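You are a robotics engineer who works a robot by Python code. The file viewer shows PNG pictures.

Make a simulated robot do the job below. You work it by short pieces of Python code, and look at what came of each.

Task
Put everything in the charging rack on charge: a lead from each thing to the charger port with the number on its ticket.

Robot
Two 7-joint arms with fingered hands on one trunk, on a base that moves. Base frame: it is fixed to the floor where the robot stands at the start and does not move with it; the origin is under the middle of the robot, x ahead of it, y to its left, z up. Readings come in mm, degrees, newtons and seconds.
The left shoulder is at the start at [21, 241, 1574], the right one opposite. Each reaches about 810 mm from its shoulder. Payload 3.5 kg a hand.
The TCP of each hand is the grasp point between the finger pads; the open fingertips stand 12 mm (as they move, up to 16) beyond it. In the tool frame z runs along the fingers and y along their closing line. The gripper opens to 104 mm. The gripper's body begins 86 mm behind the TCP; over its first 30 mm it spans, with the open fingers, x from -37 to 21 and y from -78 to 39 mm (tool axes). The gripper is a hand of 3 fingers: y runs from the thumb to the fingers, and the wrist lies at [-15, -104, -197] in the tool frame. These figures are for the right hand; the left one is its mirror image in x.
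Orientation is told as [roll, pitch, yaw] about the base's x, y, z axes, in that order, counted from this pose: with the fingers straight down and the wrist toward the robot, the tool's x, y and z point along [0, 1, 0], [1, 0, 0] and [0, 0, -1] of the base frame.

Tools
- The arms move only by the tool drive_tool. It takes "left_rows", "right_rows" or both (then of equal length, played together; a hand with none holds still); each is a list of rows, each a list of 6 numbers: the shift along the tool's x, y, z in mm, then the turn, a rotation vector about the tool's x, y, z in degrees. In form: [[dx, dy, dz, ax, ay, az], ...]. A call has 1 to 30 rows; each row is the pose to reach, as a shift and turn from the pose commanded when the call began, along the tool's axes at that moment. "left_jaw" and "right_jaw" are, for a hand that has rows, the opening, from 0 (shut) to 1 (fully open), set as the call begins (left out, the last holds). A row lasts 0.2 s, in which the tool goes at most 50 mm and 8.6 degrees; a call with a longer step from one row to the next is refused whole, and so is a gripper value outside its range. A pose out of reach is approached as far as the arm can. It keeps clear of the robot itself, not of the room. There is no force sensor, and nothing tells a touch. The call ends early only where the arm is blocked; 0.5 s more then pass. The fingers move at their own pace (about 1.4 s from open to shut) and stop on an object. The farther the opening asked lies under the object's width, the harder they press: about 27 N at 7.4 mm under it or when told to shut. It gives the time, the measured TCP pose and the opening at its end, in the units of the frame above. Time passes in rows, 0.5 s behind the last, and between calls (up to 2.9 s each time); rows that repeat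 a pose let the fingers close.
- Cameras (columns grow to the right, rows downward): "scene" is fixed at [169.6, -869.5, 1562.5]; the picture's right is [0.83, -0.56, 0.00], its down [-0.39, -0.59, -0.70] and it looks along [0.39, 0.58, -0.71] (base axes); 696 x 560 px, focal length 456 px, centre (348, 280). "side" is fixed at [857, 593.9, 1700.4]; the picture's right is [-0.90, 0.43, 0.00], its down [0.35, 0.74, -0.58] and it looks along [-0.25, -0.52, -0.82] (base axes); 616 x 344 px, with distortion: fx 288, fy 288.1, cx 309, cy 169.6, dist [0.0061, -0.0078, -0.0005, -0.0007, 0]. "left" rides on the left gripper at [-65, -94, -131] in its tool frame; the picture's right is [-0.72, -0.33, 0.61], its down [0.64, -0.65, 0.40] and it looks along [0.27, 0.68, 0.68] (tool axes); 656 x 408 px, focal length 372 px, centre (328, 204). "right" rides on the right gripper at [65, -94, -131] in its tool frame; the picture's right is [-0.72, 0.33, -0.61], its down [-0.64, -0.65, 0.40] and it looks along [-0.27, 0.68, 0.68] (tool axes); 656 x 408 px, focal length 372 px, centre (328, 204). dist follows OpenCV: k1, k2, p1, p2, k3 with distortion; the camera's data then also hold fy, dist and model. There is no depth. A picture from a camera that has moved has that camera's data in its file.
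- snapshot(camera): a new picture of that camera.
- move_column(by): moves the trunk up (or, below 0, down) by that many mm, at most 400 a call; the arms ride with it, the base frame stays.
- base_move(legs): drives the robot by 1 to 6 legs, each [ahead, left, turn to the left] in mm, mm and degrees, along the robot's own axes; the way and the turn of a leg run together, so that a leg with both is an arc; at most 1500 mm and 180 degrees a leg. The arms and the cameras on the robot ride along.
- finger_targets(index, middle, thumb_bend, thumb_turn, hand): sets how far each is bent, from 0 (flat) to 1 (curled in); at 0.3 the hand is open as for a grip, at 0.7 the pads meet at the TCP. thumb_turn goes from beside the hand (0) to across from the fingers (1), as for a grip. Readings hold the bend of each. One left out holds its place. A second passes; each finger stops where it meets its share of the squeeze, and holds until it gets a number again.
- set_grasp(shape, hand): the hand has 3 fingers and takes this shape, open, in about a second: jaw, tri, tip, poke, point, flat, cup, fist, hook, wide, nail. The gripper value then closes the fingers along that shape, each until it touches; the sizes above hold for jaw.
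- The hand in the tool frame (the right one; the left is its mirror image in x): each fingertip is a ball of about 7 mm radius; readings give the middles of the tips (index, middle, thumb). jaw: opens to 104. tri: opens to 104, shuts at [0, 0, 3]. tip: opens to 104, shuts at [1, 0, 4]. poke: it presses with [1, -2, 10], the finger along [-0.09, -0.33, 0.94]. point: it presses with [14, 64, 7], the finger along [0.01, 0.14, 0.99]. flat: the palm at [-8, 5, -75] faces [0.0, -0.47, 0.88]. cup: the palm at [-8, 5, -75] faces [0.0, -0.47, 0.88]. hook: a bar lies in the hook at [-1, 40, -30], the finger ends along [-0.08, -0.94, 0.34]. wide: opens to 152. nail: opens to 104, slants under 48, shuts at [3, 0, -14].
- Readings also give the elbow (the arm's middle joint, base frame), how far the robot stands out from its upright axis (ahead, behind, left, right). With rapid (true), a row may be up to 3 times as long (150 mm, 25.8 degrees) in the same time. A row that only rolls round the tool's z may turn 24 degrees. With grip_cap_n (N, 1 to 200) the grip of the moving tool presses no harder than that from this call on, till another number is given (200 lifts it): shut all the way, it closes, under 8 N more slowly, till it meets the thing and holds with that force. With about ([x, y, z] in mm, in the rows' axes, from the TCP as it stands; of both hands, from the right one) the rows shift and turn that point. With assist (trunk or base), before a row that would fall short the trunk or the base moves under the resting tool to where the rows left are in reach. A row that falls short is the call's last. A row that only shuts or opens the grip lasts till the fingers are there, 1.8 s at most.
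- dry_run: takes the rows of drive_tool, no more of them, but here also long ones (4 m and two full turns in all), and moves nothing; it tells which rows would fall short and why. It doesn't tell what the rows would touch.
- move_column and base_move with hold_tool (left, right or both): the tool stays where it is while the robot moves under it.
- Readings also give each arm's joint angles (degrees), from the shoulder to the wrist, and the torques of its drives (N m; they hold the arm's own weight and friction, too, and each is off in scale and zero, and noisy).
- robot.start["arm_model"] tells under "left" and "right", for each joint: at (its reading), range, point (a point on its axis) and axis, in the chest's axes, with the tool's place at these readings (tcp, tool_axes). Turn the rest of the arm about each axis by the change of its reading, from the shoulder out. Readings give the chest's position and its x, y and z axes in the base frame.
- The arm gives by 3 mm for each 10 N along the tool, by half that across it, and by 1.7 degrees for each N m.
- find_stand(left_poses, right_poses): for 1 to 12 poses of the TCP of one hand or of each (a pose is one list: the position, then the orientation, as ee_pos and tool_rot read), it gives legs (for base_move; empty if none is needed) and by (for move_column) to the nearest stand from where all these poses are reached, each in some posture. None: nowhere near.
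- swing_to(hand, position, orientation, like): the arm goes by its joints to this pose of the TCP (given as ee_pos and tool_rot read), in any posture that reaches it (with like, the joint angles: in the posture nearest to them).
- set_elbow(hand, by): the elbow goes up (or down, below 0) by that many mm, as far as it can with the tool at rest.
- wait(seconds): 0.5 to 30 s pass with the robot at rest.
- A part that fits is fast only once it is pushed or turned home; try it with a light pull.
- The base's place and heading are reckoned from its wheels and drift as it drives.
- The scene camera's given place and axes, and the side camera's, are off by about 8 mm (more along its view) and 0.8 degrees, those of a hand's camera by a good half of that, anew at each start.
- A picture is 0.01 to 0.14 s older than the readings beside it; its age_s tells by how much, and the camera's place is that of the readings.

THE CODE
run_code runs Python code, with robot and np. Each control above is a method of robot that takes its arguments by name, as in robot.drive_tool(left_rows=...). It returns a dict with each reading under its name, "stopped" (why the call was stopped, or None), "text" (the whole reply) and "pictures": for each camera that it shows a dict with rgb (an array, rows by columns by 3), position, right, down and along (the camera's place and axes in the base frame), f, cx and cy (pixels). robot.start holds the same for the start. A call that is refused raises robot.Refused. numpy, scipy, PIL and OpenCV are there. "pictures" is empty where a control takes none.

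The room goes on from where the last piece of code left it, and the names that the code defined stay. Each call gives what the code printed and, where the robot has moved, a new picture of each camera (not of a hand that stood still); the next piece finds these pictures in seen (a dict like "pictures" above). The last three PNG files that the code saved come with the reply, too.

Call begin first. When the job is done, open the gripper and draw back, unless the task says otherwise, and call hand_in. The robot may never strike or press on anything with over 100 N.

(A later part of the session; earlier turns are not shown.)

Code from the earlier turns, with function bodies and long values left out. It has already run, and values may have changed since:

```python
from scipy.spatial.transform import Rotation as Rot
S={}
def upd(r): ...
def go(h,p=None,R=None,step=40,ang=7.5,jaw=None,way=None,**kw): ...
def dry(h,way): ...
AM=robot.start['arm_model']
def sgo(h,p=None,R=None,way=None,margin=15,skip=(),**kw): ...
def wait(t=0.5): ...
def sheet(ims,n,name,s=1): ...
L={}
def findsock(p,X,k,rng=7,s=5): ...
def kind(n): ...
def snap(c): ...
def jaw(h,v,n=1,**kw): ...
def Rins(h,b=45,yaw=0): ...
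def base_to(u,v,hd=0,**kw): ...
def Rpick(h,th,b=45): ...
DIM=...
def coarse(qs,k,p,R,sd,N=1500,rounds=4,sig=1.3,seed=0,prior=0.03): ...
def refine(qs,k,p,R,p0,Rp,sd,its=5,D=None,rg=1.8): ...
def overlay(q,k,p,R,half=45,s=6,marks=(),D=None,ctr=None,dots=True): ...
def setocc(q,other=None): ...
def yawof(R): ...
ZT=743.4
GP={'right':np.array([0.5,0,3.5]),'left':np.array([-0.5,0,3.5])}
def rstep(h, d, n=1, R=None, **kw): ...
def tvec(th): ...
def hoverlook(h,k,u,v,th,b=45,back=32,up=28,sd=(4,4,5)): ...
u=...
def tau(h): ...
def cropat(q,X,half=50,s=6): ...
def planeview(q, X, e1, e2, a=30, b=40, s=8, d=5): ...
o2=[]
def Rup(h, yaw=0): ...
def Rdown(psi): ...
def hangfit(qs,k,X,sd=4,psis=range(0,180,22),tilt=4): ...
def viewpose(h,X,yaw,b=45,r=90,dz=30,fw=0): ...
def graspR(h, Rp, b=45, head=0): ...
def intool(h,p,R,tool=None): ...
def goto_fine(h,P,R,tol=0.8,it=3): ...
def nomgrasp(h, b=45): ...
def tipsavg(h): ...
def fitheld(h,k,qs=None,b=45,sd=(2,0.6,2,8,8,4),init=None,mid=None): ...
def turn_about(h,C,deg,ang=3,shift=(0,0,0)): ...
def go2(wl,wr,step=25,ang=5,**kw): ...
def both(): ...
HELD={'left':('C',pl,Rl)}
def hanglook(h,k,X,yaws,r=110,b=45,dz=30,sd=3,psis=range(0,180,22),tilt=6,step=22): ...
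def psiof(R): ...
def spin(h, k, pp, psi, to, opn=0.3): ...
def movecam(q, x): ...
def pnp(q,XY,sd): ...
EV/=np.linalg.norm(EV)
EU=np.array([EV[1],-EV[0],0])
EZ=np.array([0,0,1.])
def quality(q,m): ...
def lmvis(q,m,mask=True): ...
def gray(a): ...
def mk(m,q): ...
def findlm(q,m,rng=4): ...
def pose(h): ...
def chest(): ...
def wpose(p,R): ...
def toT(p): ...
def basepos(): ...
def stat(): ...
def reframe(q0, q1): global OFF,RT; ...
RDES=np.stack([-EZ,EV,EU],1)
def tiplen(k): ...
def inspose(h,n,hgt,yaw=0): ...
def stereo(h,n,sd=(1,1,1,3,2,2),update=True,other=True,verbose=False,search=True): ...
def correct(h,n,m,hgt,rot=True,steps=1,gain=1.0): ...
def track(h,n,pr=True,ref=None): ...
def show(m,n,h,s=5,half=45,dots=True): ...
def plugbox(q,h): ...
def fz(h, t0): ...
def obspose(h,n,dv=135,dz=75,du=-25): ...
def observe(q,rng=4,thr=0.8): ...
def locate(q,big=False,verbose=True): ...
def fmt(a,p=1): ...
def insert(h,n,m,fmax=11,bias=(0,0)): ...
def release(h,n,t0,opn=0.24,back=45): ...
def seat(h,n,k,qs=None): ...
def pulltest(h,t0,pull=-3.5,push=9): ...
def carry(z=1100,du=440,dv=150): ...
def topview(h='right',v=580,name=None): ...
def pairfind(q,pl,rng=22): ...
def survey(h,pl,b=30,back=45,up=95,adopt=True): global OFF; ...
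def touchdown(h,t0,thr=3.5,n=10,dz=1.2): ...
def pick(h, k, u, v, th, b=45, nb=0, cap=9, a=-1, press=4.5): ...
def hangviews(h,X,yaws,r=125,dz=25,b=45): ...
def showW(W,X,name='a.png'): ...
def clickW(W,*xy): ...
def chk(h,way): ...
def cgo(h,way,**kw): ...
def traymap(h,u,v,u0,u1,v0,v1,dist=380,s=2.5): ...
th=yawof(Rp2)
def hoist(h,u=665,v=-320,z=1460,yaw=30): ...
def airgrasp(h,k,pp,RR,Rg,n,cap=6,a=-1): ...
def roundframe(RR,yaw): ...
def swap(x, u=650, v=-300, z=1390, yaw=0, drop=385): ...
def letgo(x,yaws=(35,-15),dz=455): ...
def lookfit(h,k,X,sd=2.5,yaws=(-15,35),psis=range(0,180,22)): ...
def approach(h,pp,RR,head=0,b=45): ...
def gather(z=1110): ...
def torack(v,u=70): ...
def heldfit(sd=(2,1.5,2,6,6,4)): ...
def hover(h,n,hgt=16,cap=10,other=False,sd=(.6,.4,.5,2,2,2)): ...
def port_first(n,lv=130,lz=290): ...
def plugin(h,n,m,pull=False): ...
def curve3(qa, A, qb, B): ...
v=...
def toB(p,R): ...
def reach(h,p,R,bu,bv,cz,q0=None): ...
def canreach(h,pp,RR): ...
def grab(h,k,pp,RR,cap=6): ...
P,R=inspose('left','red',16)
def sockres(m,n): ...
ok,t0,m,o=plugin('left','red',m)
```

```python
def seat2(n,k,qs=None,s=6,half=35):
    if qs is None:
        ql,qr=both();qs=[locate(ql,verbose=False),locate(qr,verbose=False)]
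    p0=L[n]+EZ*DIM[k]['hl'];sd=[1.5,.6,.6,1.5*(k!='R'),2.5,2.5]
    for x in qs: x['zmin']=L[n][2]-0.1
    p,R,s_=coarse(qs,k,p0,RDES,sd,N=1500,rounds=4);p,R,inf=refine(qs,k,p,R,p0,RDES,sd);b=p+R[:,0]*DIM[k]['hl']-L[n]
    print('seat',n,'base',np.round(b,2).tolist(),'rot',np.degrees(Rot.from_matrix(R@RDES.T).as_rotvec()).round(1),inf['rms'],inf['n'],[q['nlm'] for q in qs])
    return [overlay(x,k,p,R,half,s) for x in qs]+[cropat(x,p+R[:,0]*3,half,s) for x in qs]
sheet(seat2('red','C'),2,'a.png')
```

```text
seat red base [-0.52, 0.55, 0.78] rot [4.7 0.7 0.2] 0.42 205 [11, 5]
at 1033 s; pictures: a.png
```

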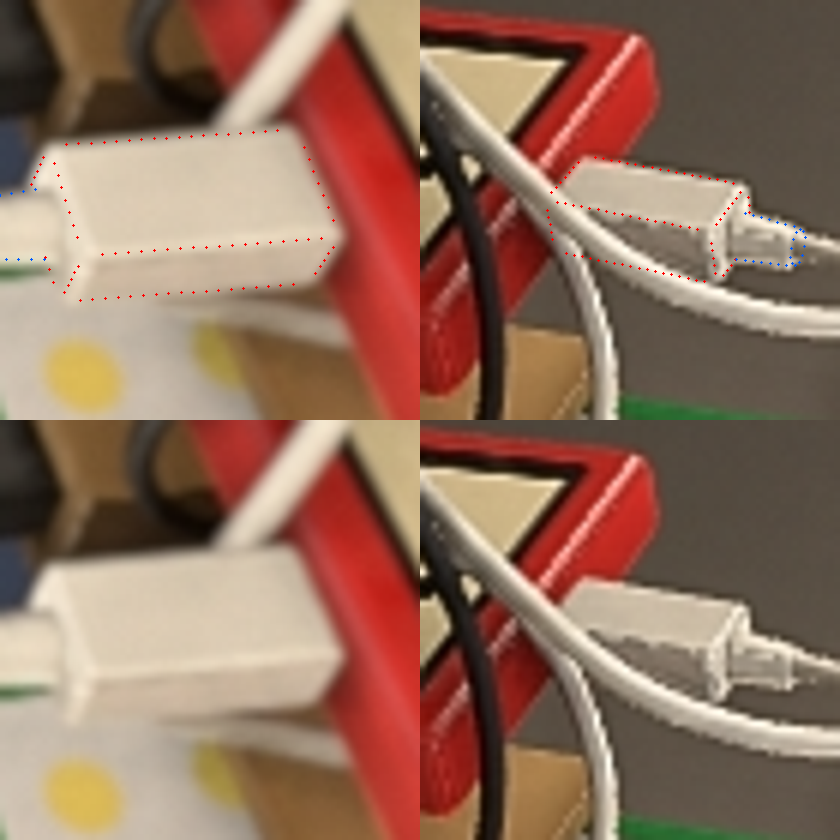

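```python
o=seat2('white','C')
def repress(h,n,k,fmax=15,cap=14,lean=(0,0)):
    N=nomgrasp(h);Rg=RDES@N.T;pp=L[n]+EZ*(DIM[k]['hl']+1)+lean[0]*EU+lean[1]*EV
    q=locate(setocc(snap(h)),verbose=False);off=q['tool'][0]-pose(h)[0];Pg=pp-Rg@GP[h]-off;z=Rg[:,2]
    jaw(h,(2*DIM[k]['hw']+10)/104);go(h,Pg-22*z,Rg,step=12);goto_fine(h,Pg-22*z,Rg,it=1);rstep(h,Pg-pose(h)[0],3,Rg);goto_fine(h,Pg,Rg,it=1);t0=tau(h)
    o=[cropat(snap(h),pp-off,45,4)]
    jaw(h,0,n=3,grip_cap_n=5);jaw(h,0,n=3,grip_cap_n=cap);o.append(cropat(snap(h),pp-off,45,4));log=[];z0=pose(h)[0][2]
    for i in range(14):
        rstep(h,-EZ*1.5);f=fz(h,t0);log.append('%.1f:%.0f'%(pose(h)[0][2]-z0,f))
        if f>fmax or pose(h)[0][2]-z0<-7: break
    print(' '.join(log));o.append(cropat(snap(h),pp-off,45,4))
    HELD[h]=(k,GP[h],N);release(h,n,t0);HELD[h]=None;rstep(h,[-10,0,22],2);wait(.5);return o
o=repress('left','red','C');o+=seat2('red','C',s=4,half=45);sheet(o,4,'a.png')
```

```text
seat white base [0.12, 0.59, 1.03] rot [ 4.3 -0.3 -0.4] 0.34 204 [10, 5]
-1.0:2 -1.1:3 -1.3:5 -1.6:6 -3.2:8 -3.6:9 -4.2:11 -6.0:13 -6.4:14 -5.9:15 -6.1:16
seat red base [-0.34, 0.49, 0.62] rot [ 4.9  1.  -1.3] 0.46 187 [11, 6]
at 1051 s; pictures: scene, left, side, a.png
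```

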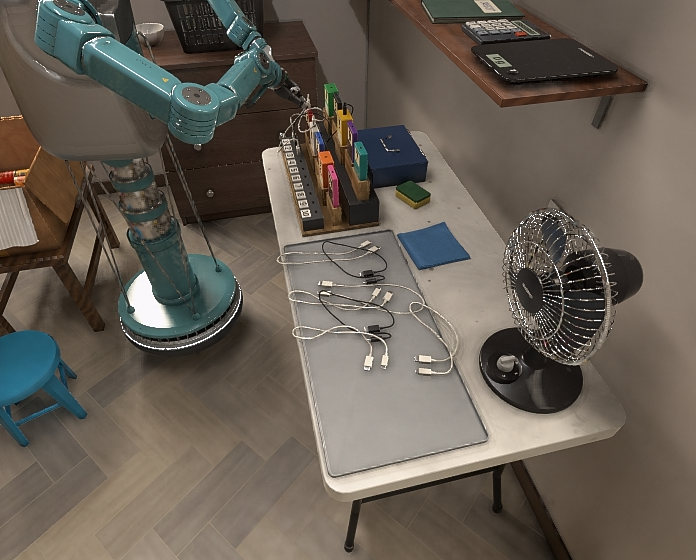

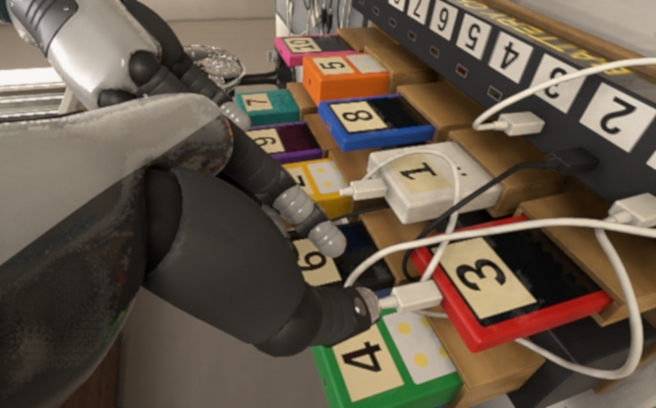

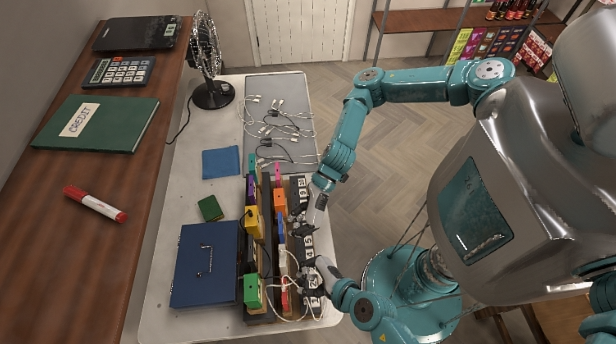

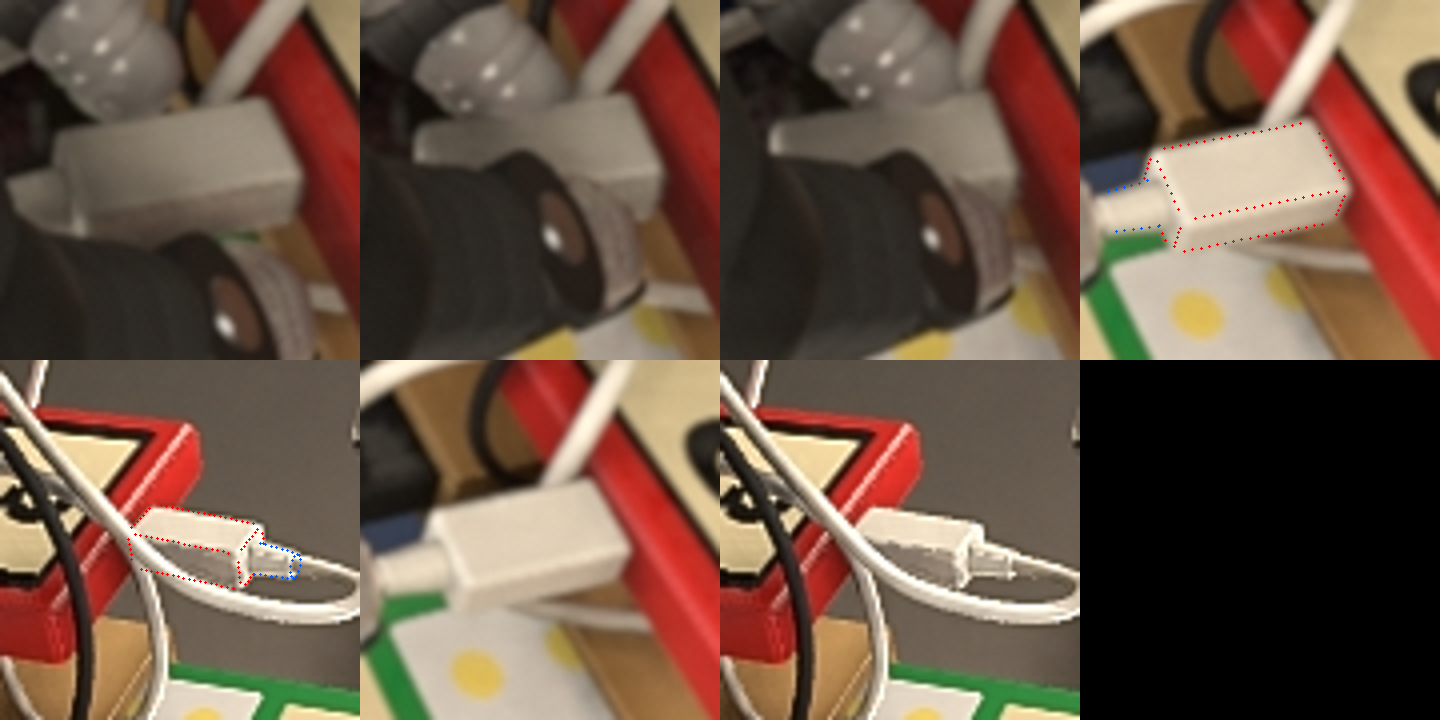

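```python
def away():
    a,b=carry();pl_=pose('left')[0];pr_=pose('right')[0]
    go2([(pl_+[-35,5,70],Rins('left')),a],[(pr_+[-35,0,50],Rins('right')),b],step=30)
away()
base_to(70,60);base_to(170,60);stat()
q,im=traymap('right',680,30,540,820,-200,230,dist=400,s=2.5);im.save('a.png')
```

```text
base [165.8  63.2] 0.4 chest [ 195.2   60.8 1266.6] t 1058.5
left [ 603.5  205.7 1103.3] rpy [ 45.  -0. -91.] open 25.3 q [ 121   63 -123  138   48  -29   -5] elb [ 364.  557. 1320.]
right [ 601.9  -92.8 1099.3] rpy [-45.   0.  89.] open 25.5 q [ 72  67 -68 140  56 -48 -25] elb [ 351. -449. 1215.]
at 1062 s; pictures: scene, right, left, side, a.png
```

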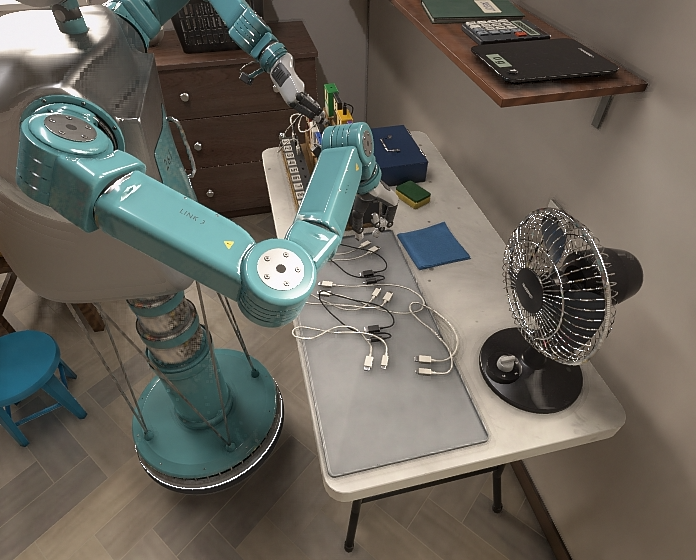

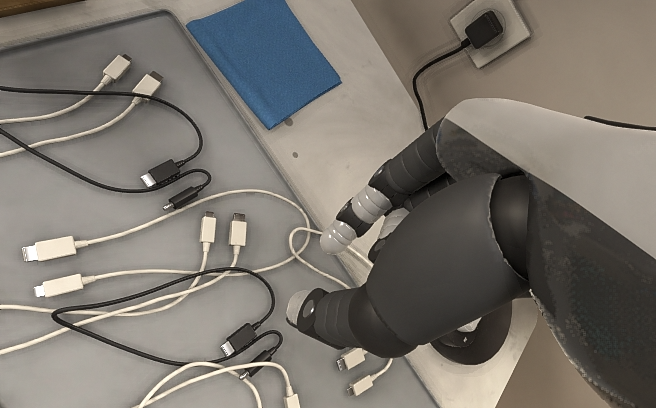

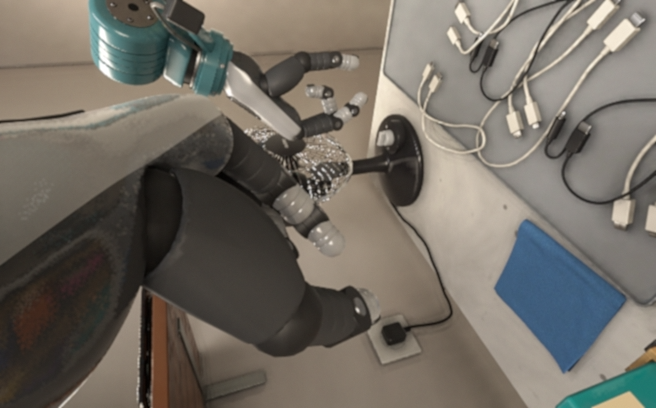

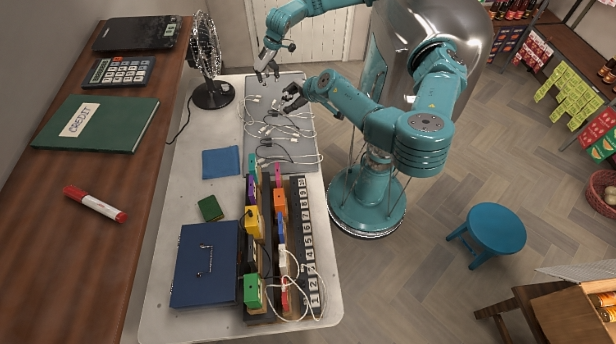

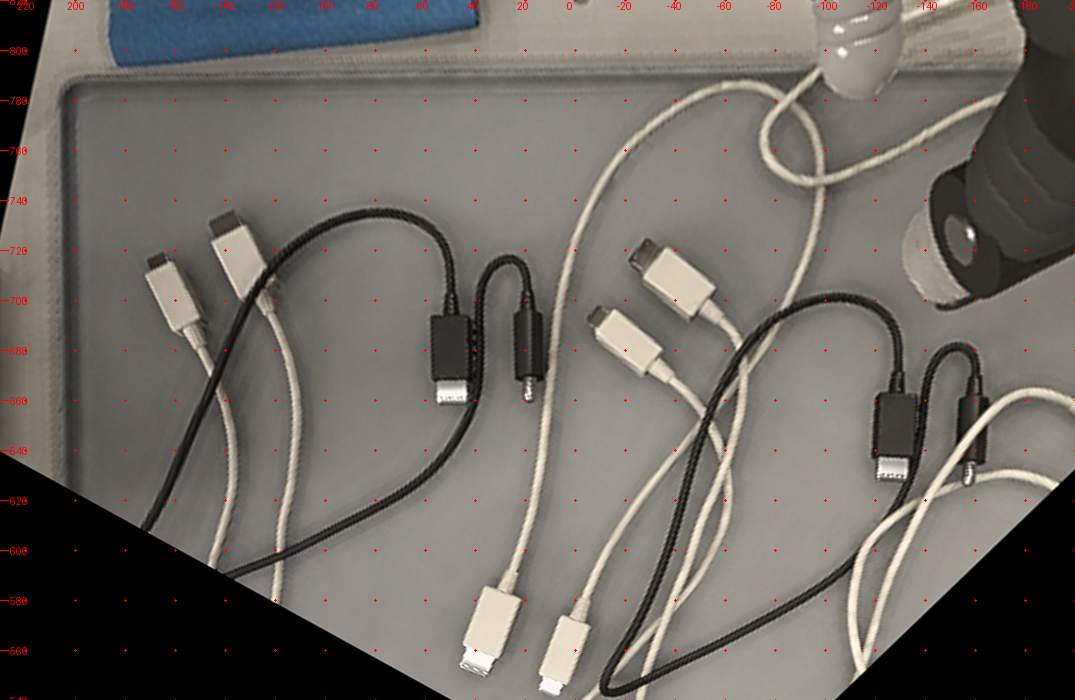

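```python
def slide(h,k,u,v,th,d,press=3.0):
    # both fingertips on the plug's top, along its axis; drag it by d
    s=1 if h=='right' else -1;hd=min([th+90,th-90,th+270,th-270],key=lambda a:abs(a-s*90));R=Rpick(h,hd,0)
    jaw(h,0.02);P=np.array([u,v,ZT+2*DIM[k]['hn']+7])-R@GP[h]
    sgo(h,P+[0,0,35],R,margin=8,skip=('table',),step=30);goto_fine(h,P+[0,0,8],R,it=2);rstep(h,P+[0,0,3]-pose(h)[0],2);t0=tau(h)
    f=touchdown(h,t0,press,8,1.2);print('press',fmt(pose(h)[0]-P),round(f,1));o=[cropat(snap(h),P,60,3)]
    rstep(h,[d[0],d[1],0],max(2,int(np.hypot(*d)/4)));print('f',round(fz(h,t0),1));rstep(h,[0,0,30],3);return o
out,o=survey('right',[('A',682,50,180)],adopt=False)
k,u,v,th=out[0];o+=slide('right','A',u,v,th,(0,15))
out,o2=survey('right',[('A',u,v+14,th)],adopt=False);sheet(o+o2,3,'a.png');print(out)
```

```text
Traceback (most recent call last):
  File "code145", line 9, in <module>
    out,o=survey('right',[('A',682,50,180)],adopt=False)
          ~~~~~~^^^^^^^^^^^^^^^^^^^^^^^^^^^^^^^^^^^^^^^^
  File "code84", line 11, in survey
    sgo(h,P,R);wait(.5);q=setocc(snap(h));d,s_=pairfind(q,pl);print('offset',d,round(s_,2));out=[];o=[]
    ~~~^^^^^^^
  File "code14", line 8, in sgo
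    if c[0]<margin: raise Exception(f'path not clear {c}')
                    ^^^^^^^^^^^^^^^^^^^^^^^^^^^^^^^^^^^^^^
Exception: path not clear (0.0, 'fan')
at 1062 s; pictures: none, as the robot has not moved
```

```python
def look0(h,k,u,v,th,up=60,back=40):
    R=Rpick(h,th,0);p0=pose(h)[0];P=np.array([u,v,ZT+7])-back*tvec(th)+[0,0,up]
    if p0[2]>P[2]+60: sgo(h,P+[0,0,50],R,margin=8,skip=('table',),step=35)
    q,p,Rp=hoverlook(h,k,u,v,th,0,back=back,up=up,sd=(4,4,6));return p[0],p[1],yawof(Rp),overlay(q,k,p,Rp,60,3)
u,v,th,im=look0('right','A',682,50,180);o=[im];th=th%360
o+=slide('right','A',u,v,th,(0,15))
u,v,th,im=look0('right','A',u,v+14,th);th=th%360;sheet(o+[im],3,'a.png');print(u,v,th)
```

```text
go err right 22.1 0.4
plug [681.4  51.4 747.9] -179.1 3.88 0.39 136
press [-0.5 -0.9 2.4] 3.2
f 3.0
go err right 3.5 6.7
plug [682.   51.  747.9] -179.1 3.6 0.3 122
682.0216073691395 51.04501518699212 180.89161597841328
at 1079 s; pictures: scene, right, side, a.png
```

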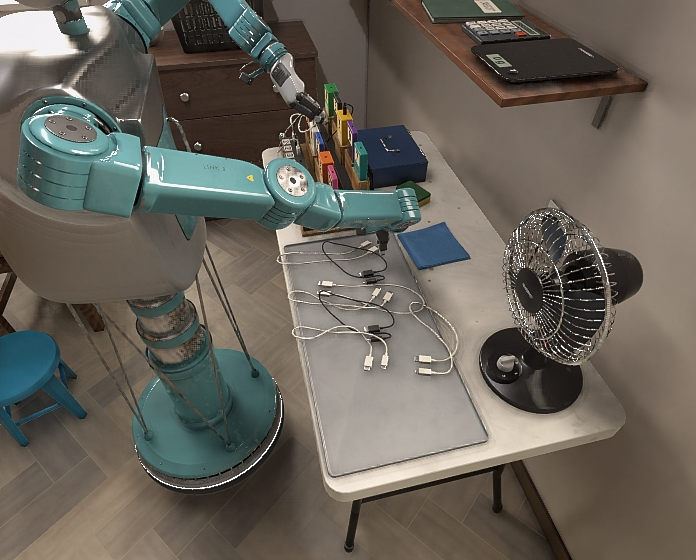

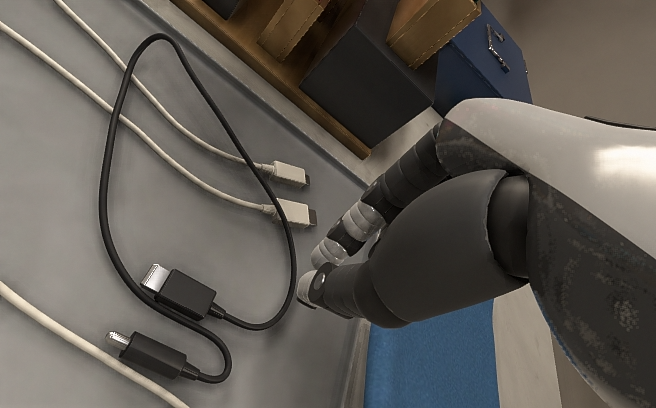

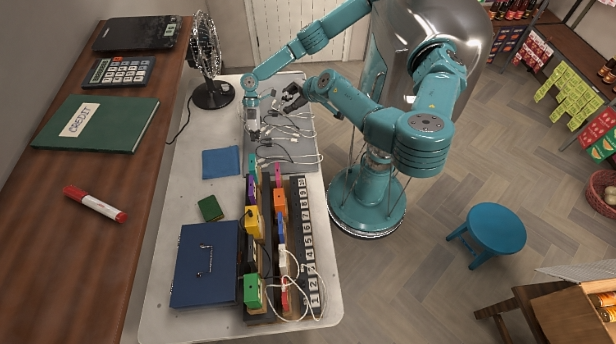

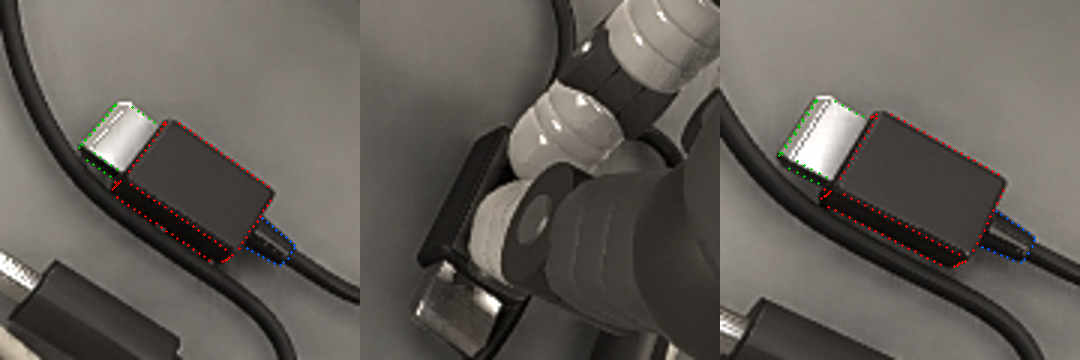

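```python
stat();print(AM['right']['range'])
R=Rpick('right',181,0)
print(dry('right',[([712,51,780],R),([682,51,754],R),([682,65,750],R)]))
for bu,bv,cz in[(166,63,1267),(200,63,1267),(166,63,1200),(166,160,1267),(200,160,1220)]: print(bu,bv,cz,reach('right',[712,65,778],R,bu,bv,cz,S['right_joint angles']))
```

```text
base [166.1  63.1] 0.4 chest [ 196.9   60.3 1266.5] t 1078.9
left [ 603.8  204.6 1102.1] rpy [ 45.  -0. -91.] open 25.3 q [ 121   63 -123  138   48  -29   -5] elb [ 364.  560. 1321.]
right [718.5  66.4 813.9] rpy [ 0. -0. 84.] open 0.1 q [ 66  -8 -68  13  98 -56 -82] elb [ 479. -113. 1131.]
[[-66.0, 170.0], [-23.0, 147.0], [-147.0, 147.0], [2.0, 144.0], [-164.0, 164.0], [-115.0, 115.0], [-172.0, 172.0]]
right hand would fall short: row 1, 2, 3 (row 1: the arm is stretched; short by 35.0 mm and 6.0 degrees; the last pose is in reach with the trunk moved by -100.0 mm; with assist the robot looks for a place from which the rows are in reach)
right fingertips at the last pose, as now bent (base frame): [[642.0, -201.0, 745.0], [647.0, -216.0, 796.0], [637.0, -217.0, 745.0]]
166 63 1267 (np.float64(33.8), 19, [59, -4, -62, 22, 89, -58, -85], [467.0, -128.0, 1101.0])
200 63 1267 (np.float64(0.0), 21, [57, -2, -61, 29, 86, -57, -81], [496.0, -143.0, 1091.0])
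166 63 1200 (np.float64(0.0), 22, [64, -1, -61, 30, 87, -63, -76], [483.0, -144.0, 1057.0])
166 160 1267 (np.float64(14.1), 0, [65, -4, -51, 2, 89, -64, -106], [485.0, -38.0, 1130.0])
200 160 1220 (np.float64(0.0), 43, [55, 20, -61, 57, 88, -64, -72], [485.0, -158.0, 1042.0])
at 1079 s; pictures: scene, side
```

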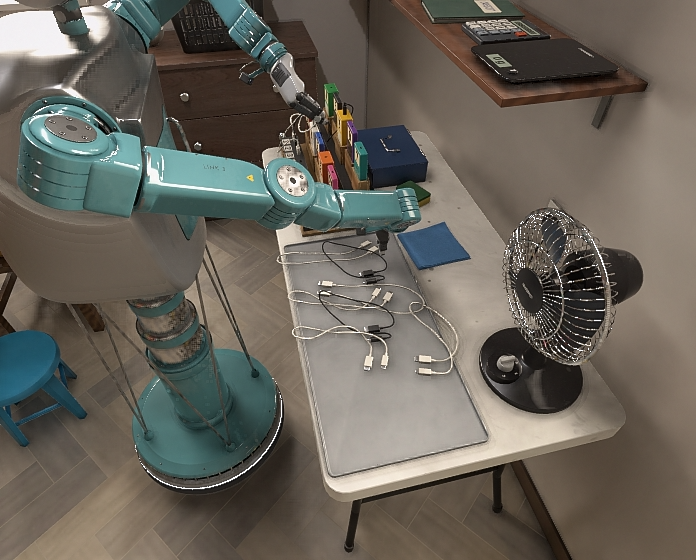

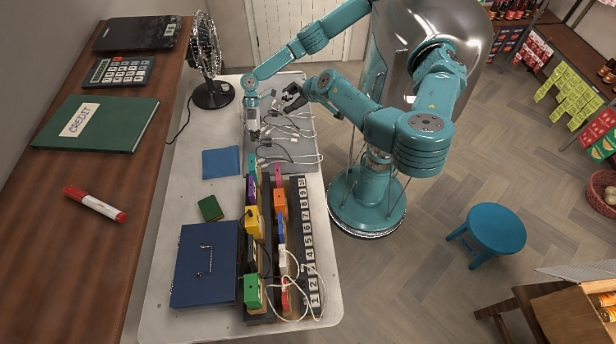

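```python
go('right',pose('right')[0]+[-30,0,130]);upd(robot.move_column(by=-100));stat()
def shove(h,k,u,v,th,side,dist=14,zc=12):
    # side -1: the thumb pushes; +1: the index pushes. zc: height of the fingertip's middle over the tray
    w=2*DIM[k]['hw'];op=w+16;jaw(h,op/104);R=Rpick(h,th,0);y=R[:,1]
    P=np.array([u,v,ZT+zc])-R@GP[h]-side*(op/2-w/2-1.5)*y
    go(h,P+[0,0,14],R,step=20);goto_fine(h,P+[0,0,8],R,it=2);rstep(h,P-pose(h)[0],2);goto_fine(h,P,R,it=1);print(fmt(pose(h)[0]-P));o=[cropat(snap(h),P,60,3)]
    rstep(h,-side*(dist+1.5)*y,4);o.append(cropat(snap(h),P-side*dist*y,60,3));rstep(h,side*2*y+[0,0,22],2);return o
u,v,th,im=look0('right','A',u,v,th,up=35,back=32);th%=360;o=[im]
o+=shove('right','A',u,v,th,-1)
u,v,th,im=look0('right','A',u,v+14,th,up=35,back=32);th%=360;sheet(o+[im],4,'a.png');print(u,v,th)
```

```text
go err right 3.7 0.4
base [166.1  63.2] 0.4 chest [ 223.1   60.6 1167.9] t 1082.1
left [ 604.4  205.9 1003.6] rpy [ 45.  -0. -91.] open 25.3 q [ 69  66 -60 144  57 -52 -25] elb [ 376.  566. 1105.]
right [689.3  66.7 844.7] rpy [-0.  0. 84.] open 0.1 q [ 62  14 -55  78  71 -73 -37] elb [ 496. -230.  999.]
go err right 4.3 0.3
plug [681.5  49.4 747.9] -179.1 4.21 0.39 131
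go err right 3.0 0.4
[-1.1 -0.0 0.9]
plug [681.1  63.7 747.9] 173.4 4.28 0.31 131
681.1307779900172 63.68697403329969 173.41026971651928
at 1095 s; pictures: scene, right, left, side, a.png
```

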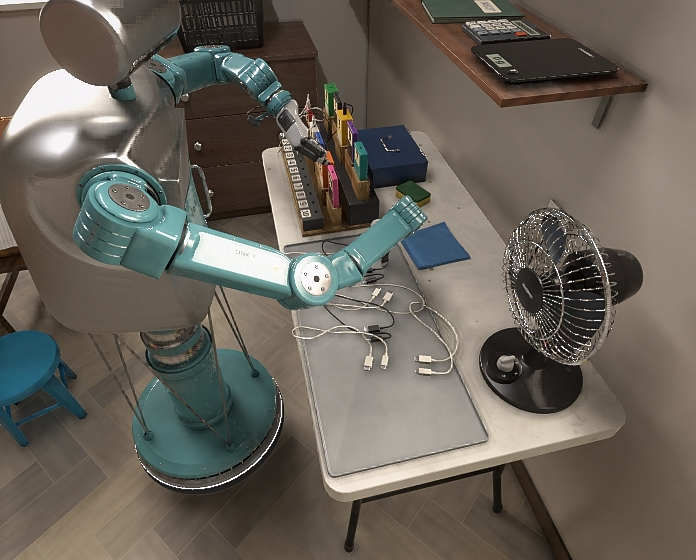

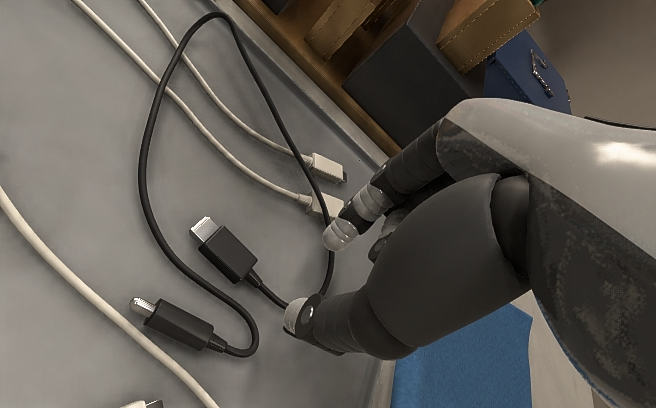

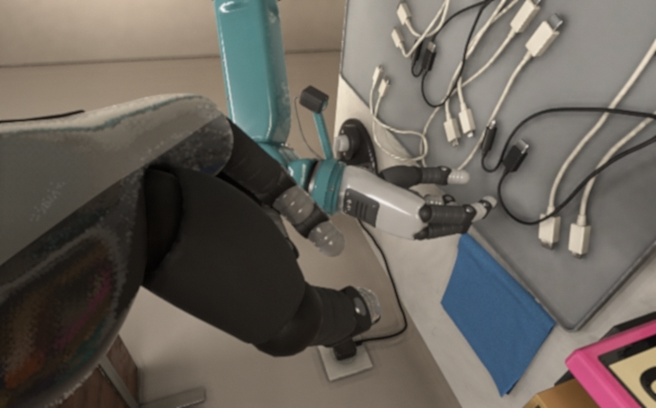

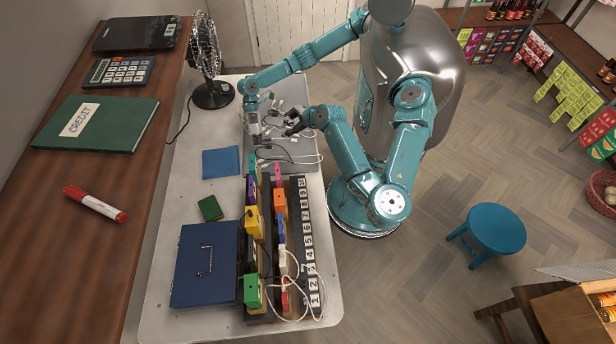

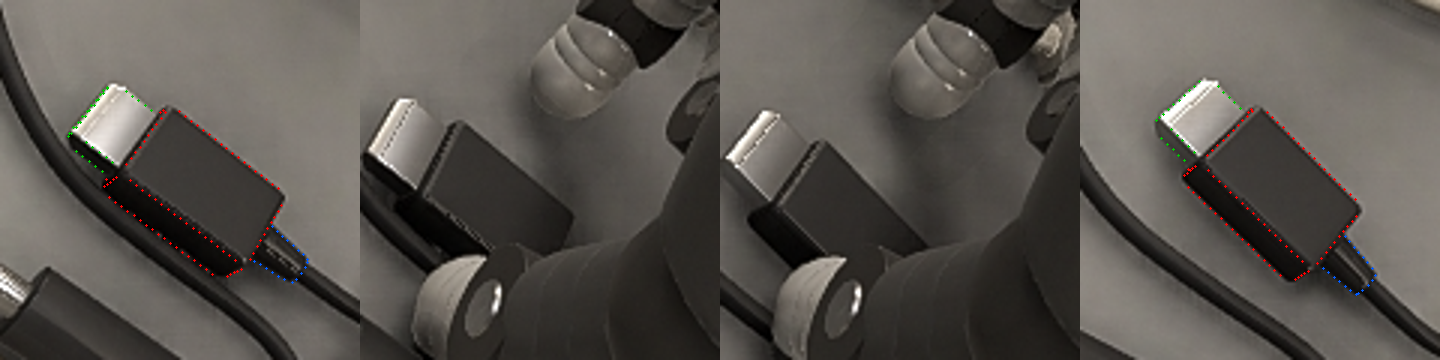

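```python
o=pick('right','A',u,v,th,b=0,nb=-1,cap=8);sheet(o,3,'b.png')
def held_gap(h):
    t=np.array(S[h+'_fingertips']);return round(float(t[0,1]-t[2,1]-14+3.4),1)
def hoist2(h,bv=-280,yaw=30,raise_=100,hv=None):
    s=1 if h=='right' else -1;p,R=pose(h);Ru=Rup(h,-s*yaw);b=basepos()[0];u=b[0]+515;hv=p[1] if hv is None else hv
    th=yawof(R*s);th=(th-s*90+180)%360-180+s*90
    cgo(h,[(p+[0,0,60],R),([(p[0]+u)/2,p[1],900],Rpick(h,(th+s*90)/2,12))],step=22,skip=('table',));print('gap',held_gap(h))
    if held_gap(h)<7: raise Exception('lost')
    if raise_: upd(robot.move_column(by=raise_))
    cgo(h,[([u,(p[1]+hv)/2,1080],Rpick(h,s*(90-yaw),70)),([u,hv,1220],Ru),([u,hv,1460],Ru)],step=20,ang=6)
    if bv is not None: base_to(150,bv)
    wait(2);print('gap',held_gap(h));return pose(h)[0]-[0,0,523]
X=hoist2('right',-280,hv=30);print(X)
W=hangviews('left',X,(-15,40));showW(W,X)
```

```text
plug [680.7  62.7 747.9] 173.4 4.3 0.28 126
plug [681.7  62.7 747.9] 173.4 4.3 0.32 131
touch [-1.0 3.9 3.9] 4.0
touch [-0.2 0.4 4.3] 5.5
6.7 [[1.0, 9.1, 4.1], [-8.6, -1.8, -59.7], [0.8, -16.8, 4.6]]
held right offs(a,w,n) [-0.8 -0.9  9.1] rot [16.3 -7.1  2.8] 3.37 0.27 50 [0.4 0.8 1.2 1.8 1.2 1. ]
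gap 15.3
gap -0.9
[ 661.8 -314.2  935.5]
at 1132 s; pictures: scene, right, left, side, b.png, a.png
```

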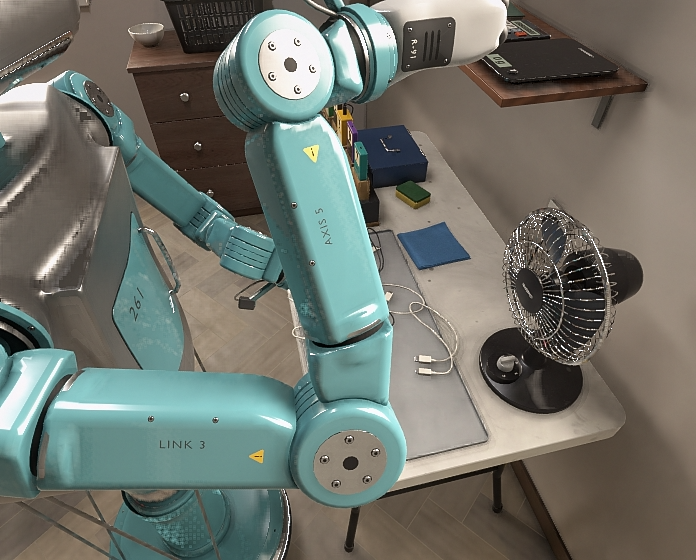

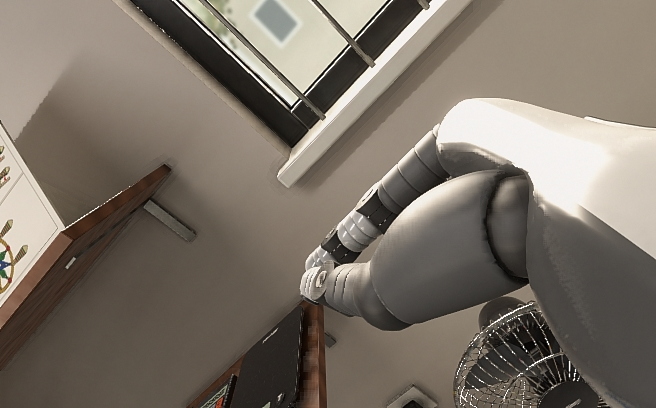

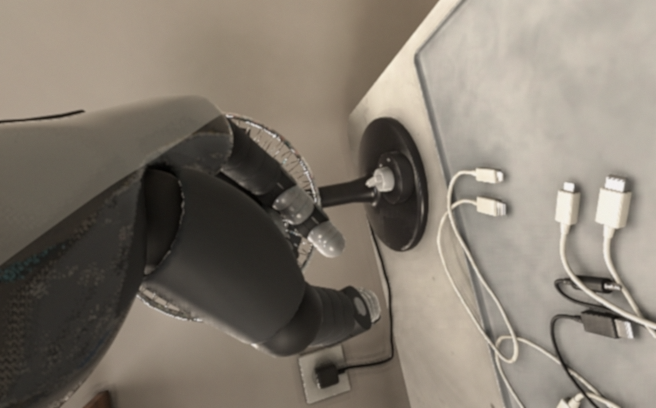

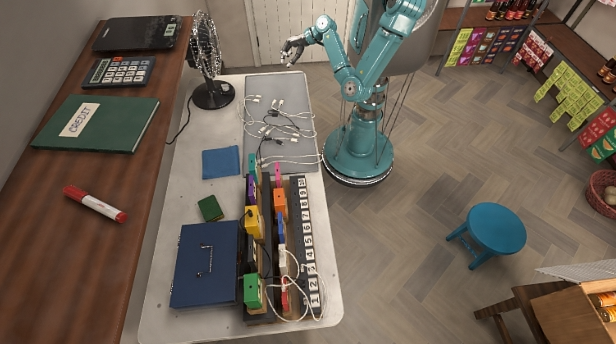

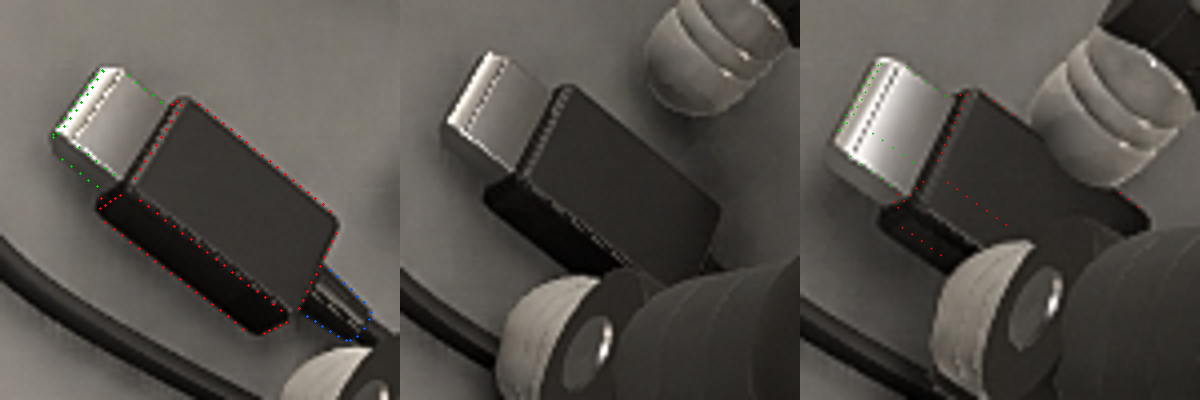

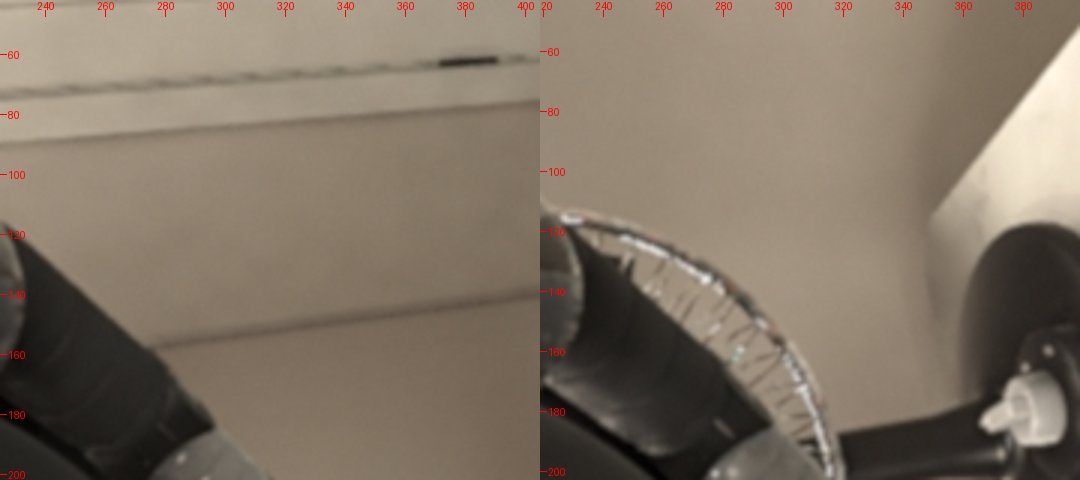

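```python
a,b=carry(1100,460,150)
cgo('left',[([640,-130,1040],Rins('left')),a],step=30)
cgo('right',[([665,-350,1250],Rup('right',-30)),([660,-380,1130],Rpick('right',110,20)),b],step=35)
base_to(150,0)
q,im=traymap('right',660,70,480,860,-120,300,dist=430,s=2.5);im.save('a.png')
```

```text
go err right 4.4 0.3
at 1148 s; pictures: scene, right, left, side, a.png
```

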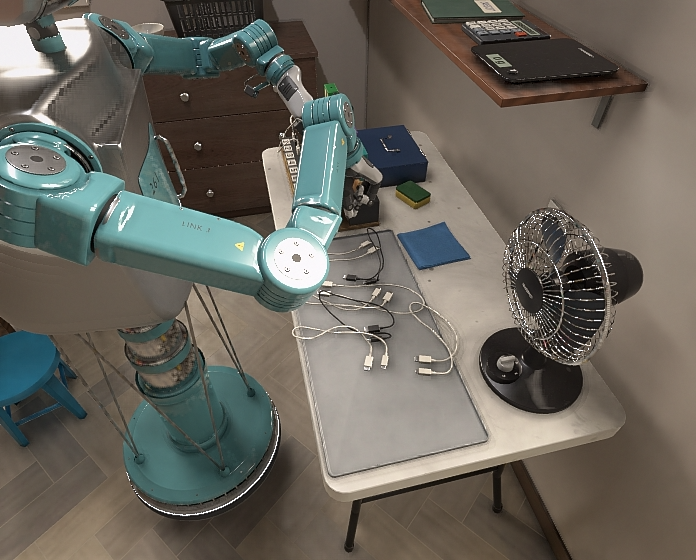

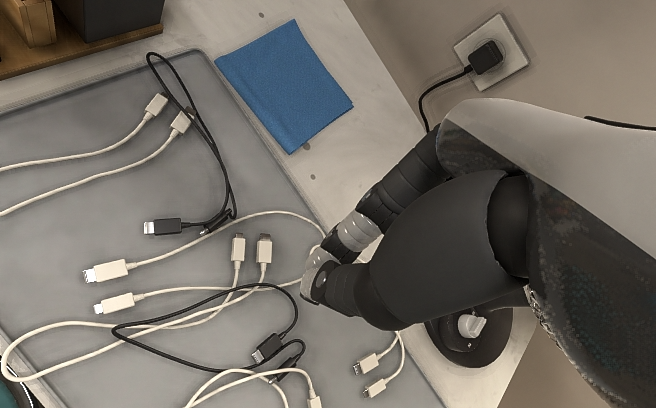

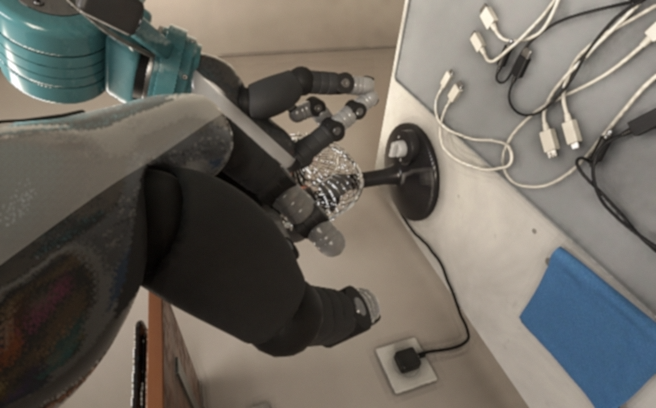

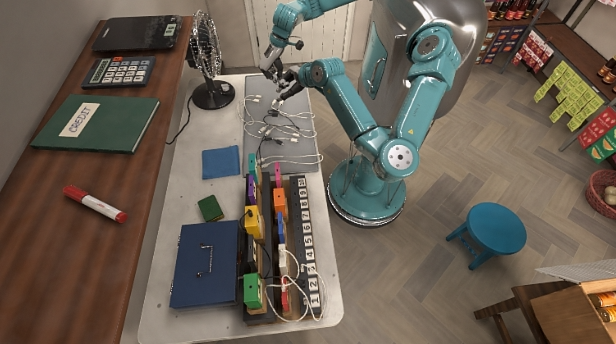

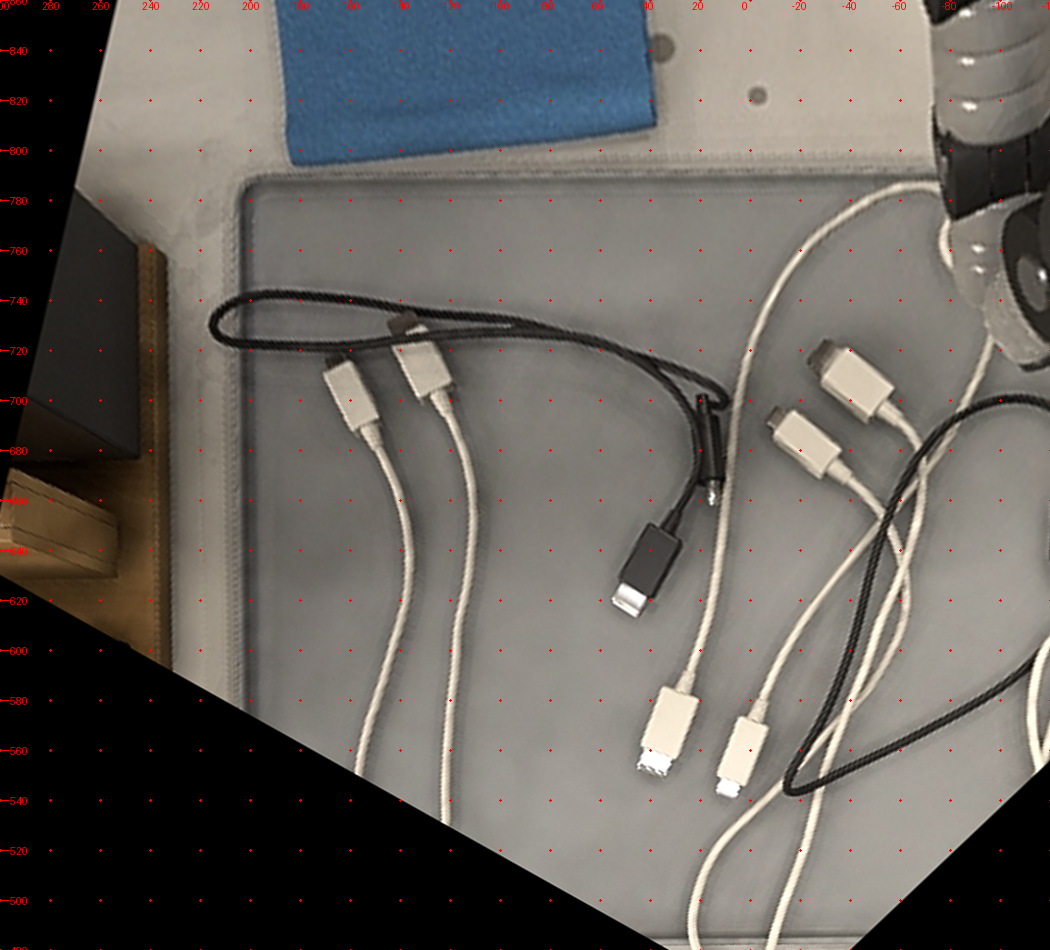

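```python
def down_to(h,t0,zt,zok=0.6,fok=3.5,fmax=11):
    log=[]
    for i in range(14):
        rstep(h,[0,0,-1.2]);f=fz(h,t0);z=pose(h)[0][2]-zt;log.append('%.1f:%.0f'%(z,f))
        if (z<zok and f>fok) or f>fmax or z<-2.5: break
    print('down',' '.join(log));return f
def pick(h,k,u,v,th,b=0,nb=0,cap=8,a=-1):
    # nb: something lies close on the thumb's side (-1), the index's (+1) or nowhere (0)
    w=2*DIM[k]['hw'];op=w+(11 if nb else 9);jaw(h,op/104)
    q1,p,Rp=hoverlook(h,k,u,v,th,b,back=30,up=28,sd=(2,2,3))
    q2,p,Rp=hoverlook(h,k,p[0],p[1],yawof(Rp),b,back=16,up=15,sd=(1,1,1));o=[overlay(q2,k,p,Rp,50,4)]
    R=Rpick(h,yawof(Rp),b);tgt=np.array([p[0],p[1],ZT+7])+a*Rp[:,0]-R@GP[h];y=R[:,1];bias=-nb*3.0*y
    rstep(h,tgt+bias+[0,0,15]-pose(h)[0],2,R);rstep(h,tgt+bias+[0,0,7.5]-pose(h)[0],2);t0=tau(h)
    if nb:
        down_to(h,t0,tgt[2],2.5,1);rstep(h,nb*3.0*y,2)
    down_to(h,t0,tgt[2]);print('at',fmt(pose(h)[0]-tgt));o.append(cropat(snap(h),p,50,4))
    jaw(h,0,n=3,grip_cap_n=cap);rstep(h,[0,0,16],4);wait(.5);print('gap',held_gap(h),S[h+'_fingertips'])
    N=nomgrasp(h,b);pl,Rl,oo=fitheld(h,k,b=b,init=(GP[h]+N@[-a,0,4],N),sd=(1.5,.7,1.5,6,6,4));HELD[h]=(k,pl,Rl)
    return o+[oo[0].resize((400,400))]
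print(dry('right',[([640,40,850],Rpick('right',152,0)),([665,26,778],Rpick('right',152,0)),([636,40,750],Rpick('right',152,0))]))
u,v,th,im=look0('right','A',636,40,152,up=45,back=32);th%=360
o=pick('right','A',u,v,th);sheet(o,3,'a.png')
```

```text
every row is in reach
right fingertips at the last pose, as now bent (base frame): [[587.0, -208.0, 744.0], [590.0, -220.0, 807.0], [581.0, -216.0, 745.0]]
plug [635.2  40.8 747.9] 154.8 4.1 0.33 136
plug [634.3  39.9 747.9] 155.3 3.91 0.36 133
plug [635.   41.2 747.9] 155.9 3.76 0.37 119
down 7.8:0 6.0:0 5.8:-0 3.6:0 3.1:1 3.0:1 2.8:6 2.8:9 2.0:10 2.3:11
at [2.4 2.5 2.3]
gap 15.6 [[0.6, 9.9, 3.8], [-8.3, -3.0, -57.1], [-0.2, -16.3, 3.2]]
held right offs(a,w,n) [ 0.7 -0.4  4.2] rot [ -1.  -10.8   3.7] 3.95 0.33 74 [0.2 0.5 0.7 1.9 1.6 1. ]
at 1163 s; pictures: scene, right, side, a.png
```

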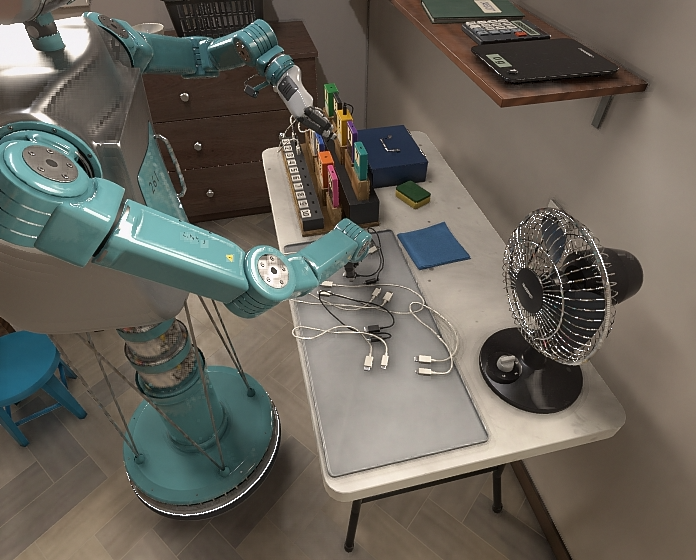

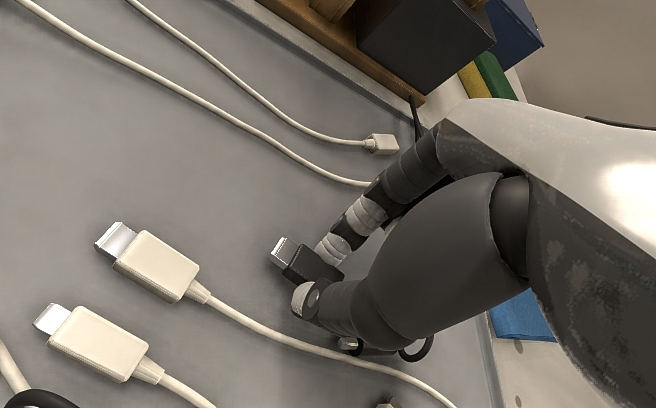

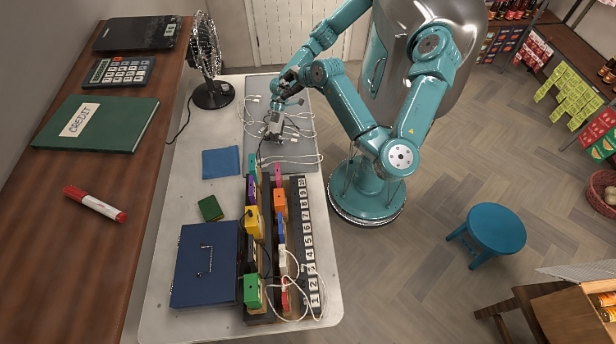

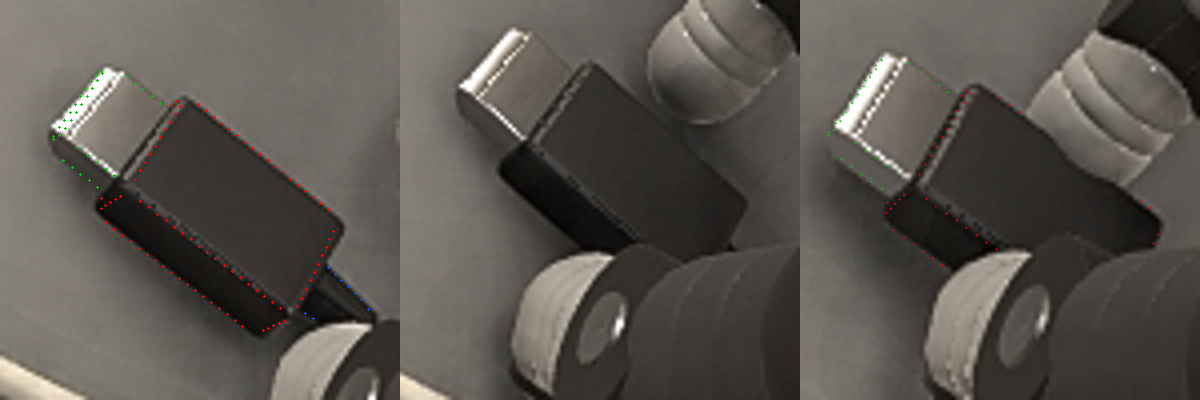

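```python
X=hoist2('right',-280,hv=10,raise_=0);print(X)
if held_gap('right')>7:
    W=hangviews('left',X,(-15,40));showW(W,X);print(held_gap('right'))
```

```text
gap 16.4
gap 14.5
[ 666.4 -253.8  934.9]
14.5
at 1184 s; pictures: scene, right, left, side, a.png
```

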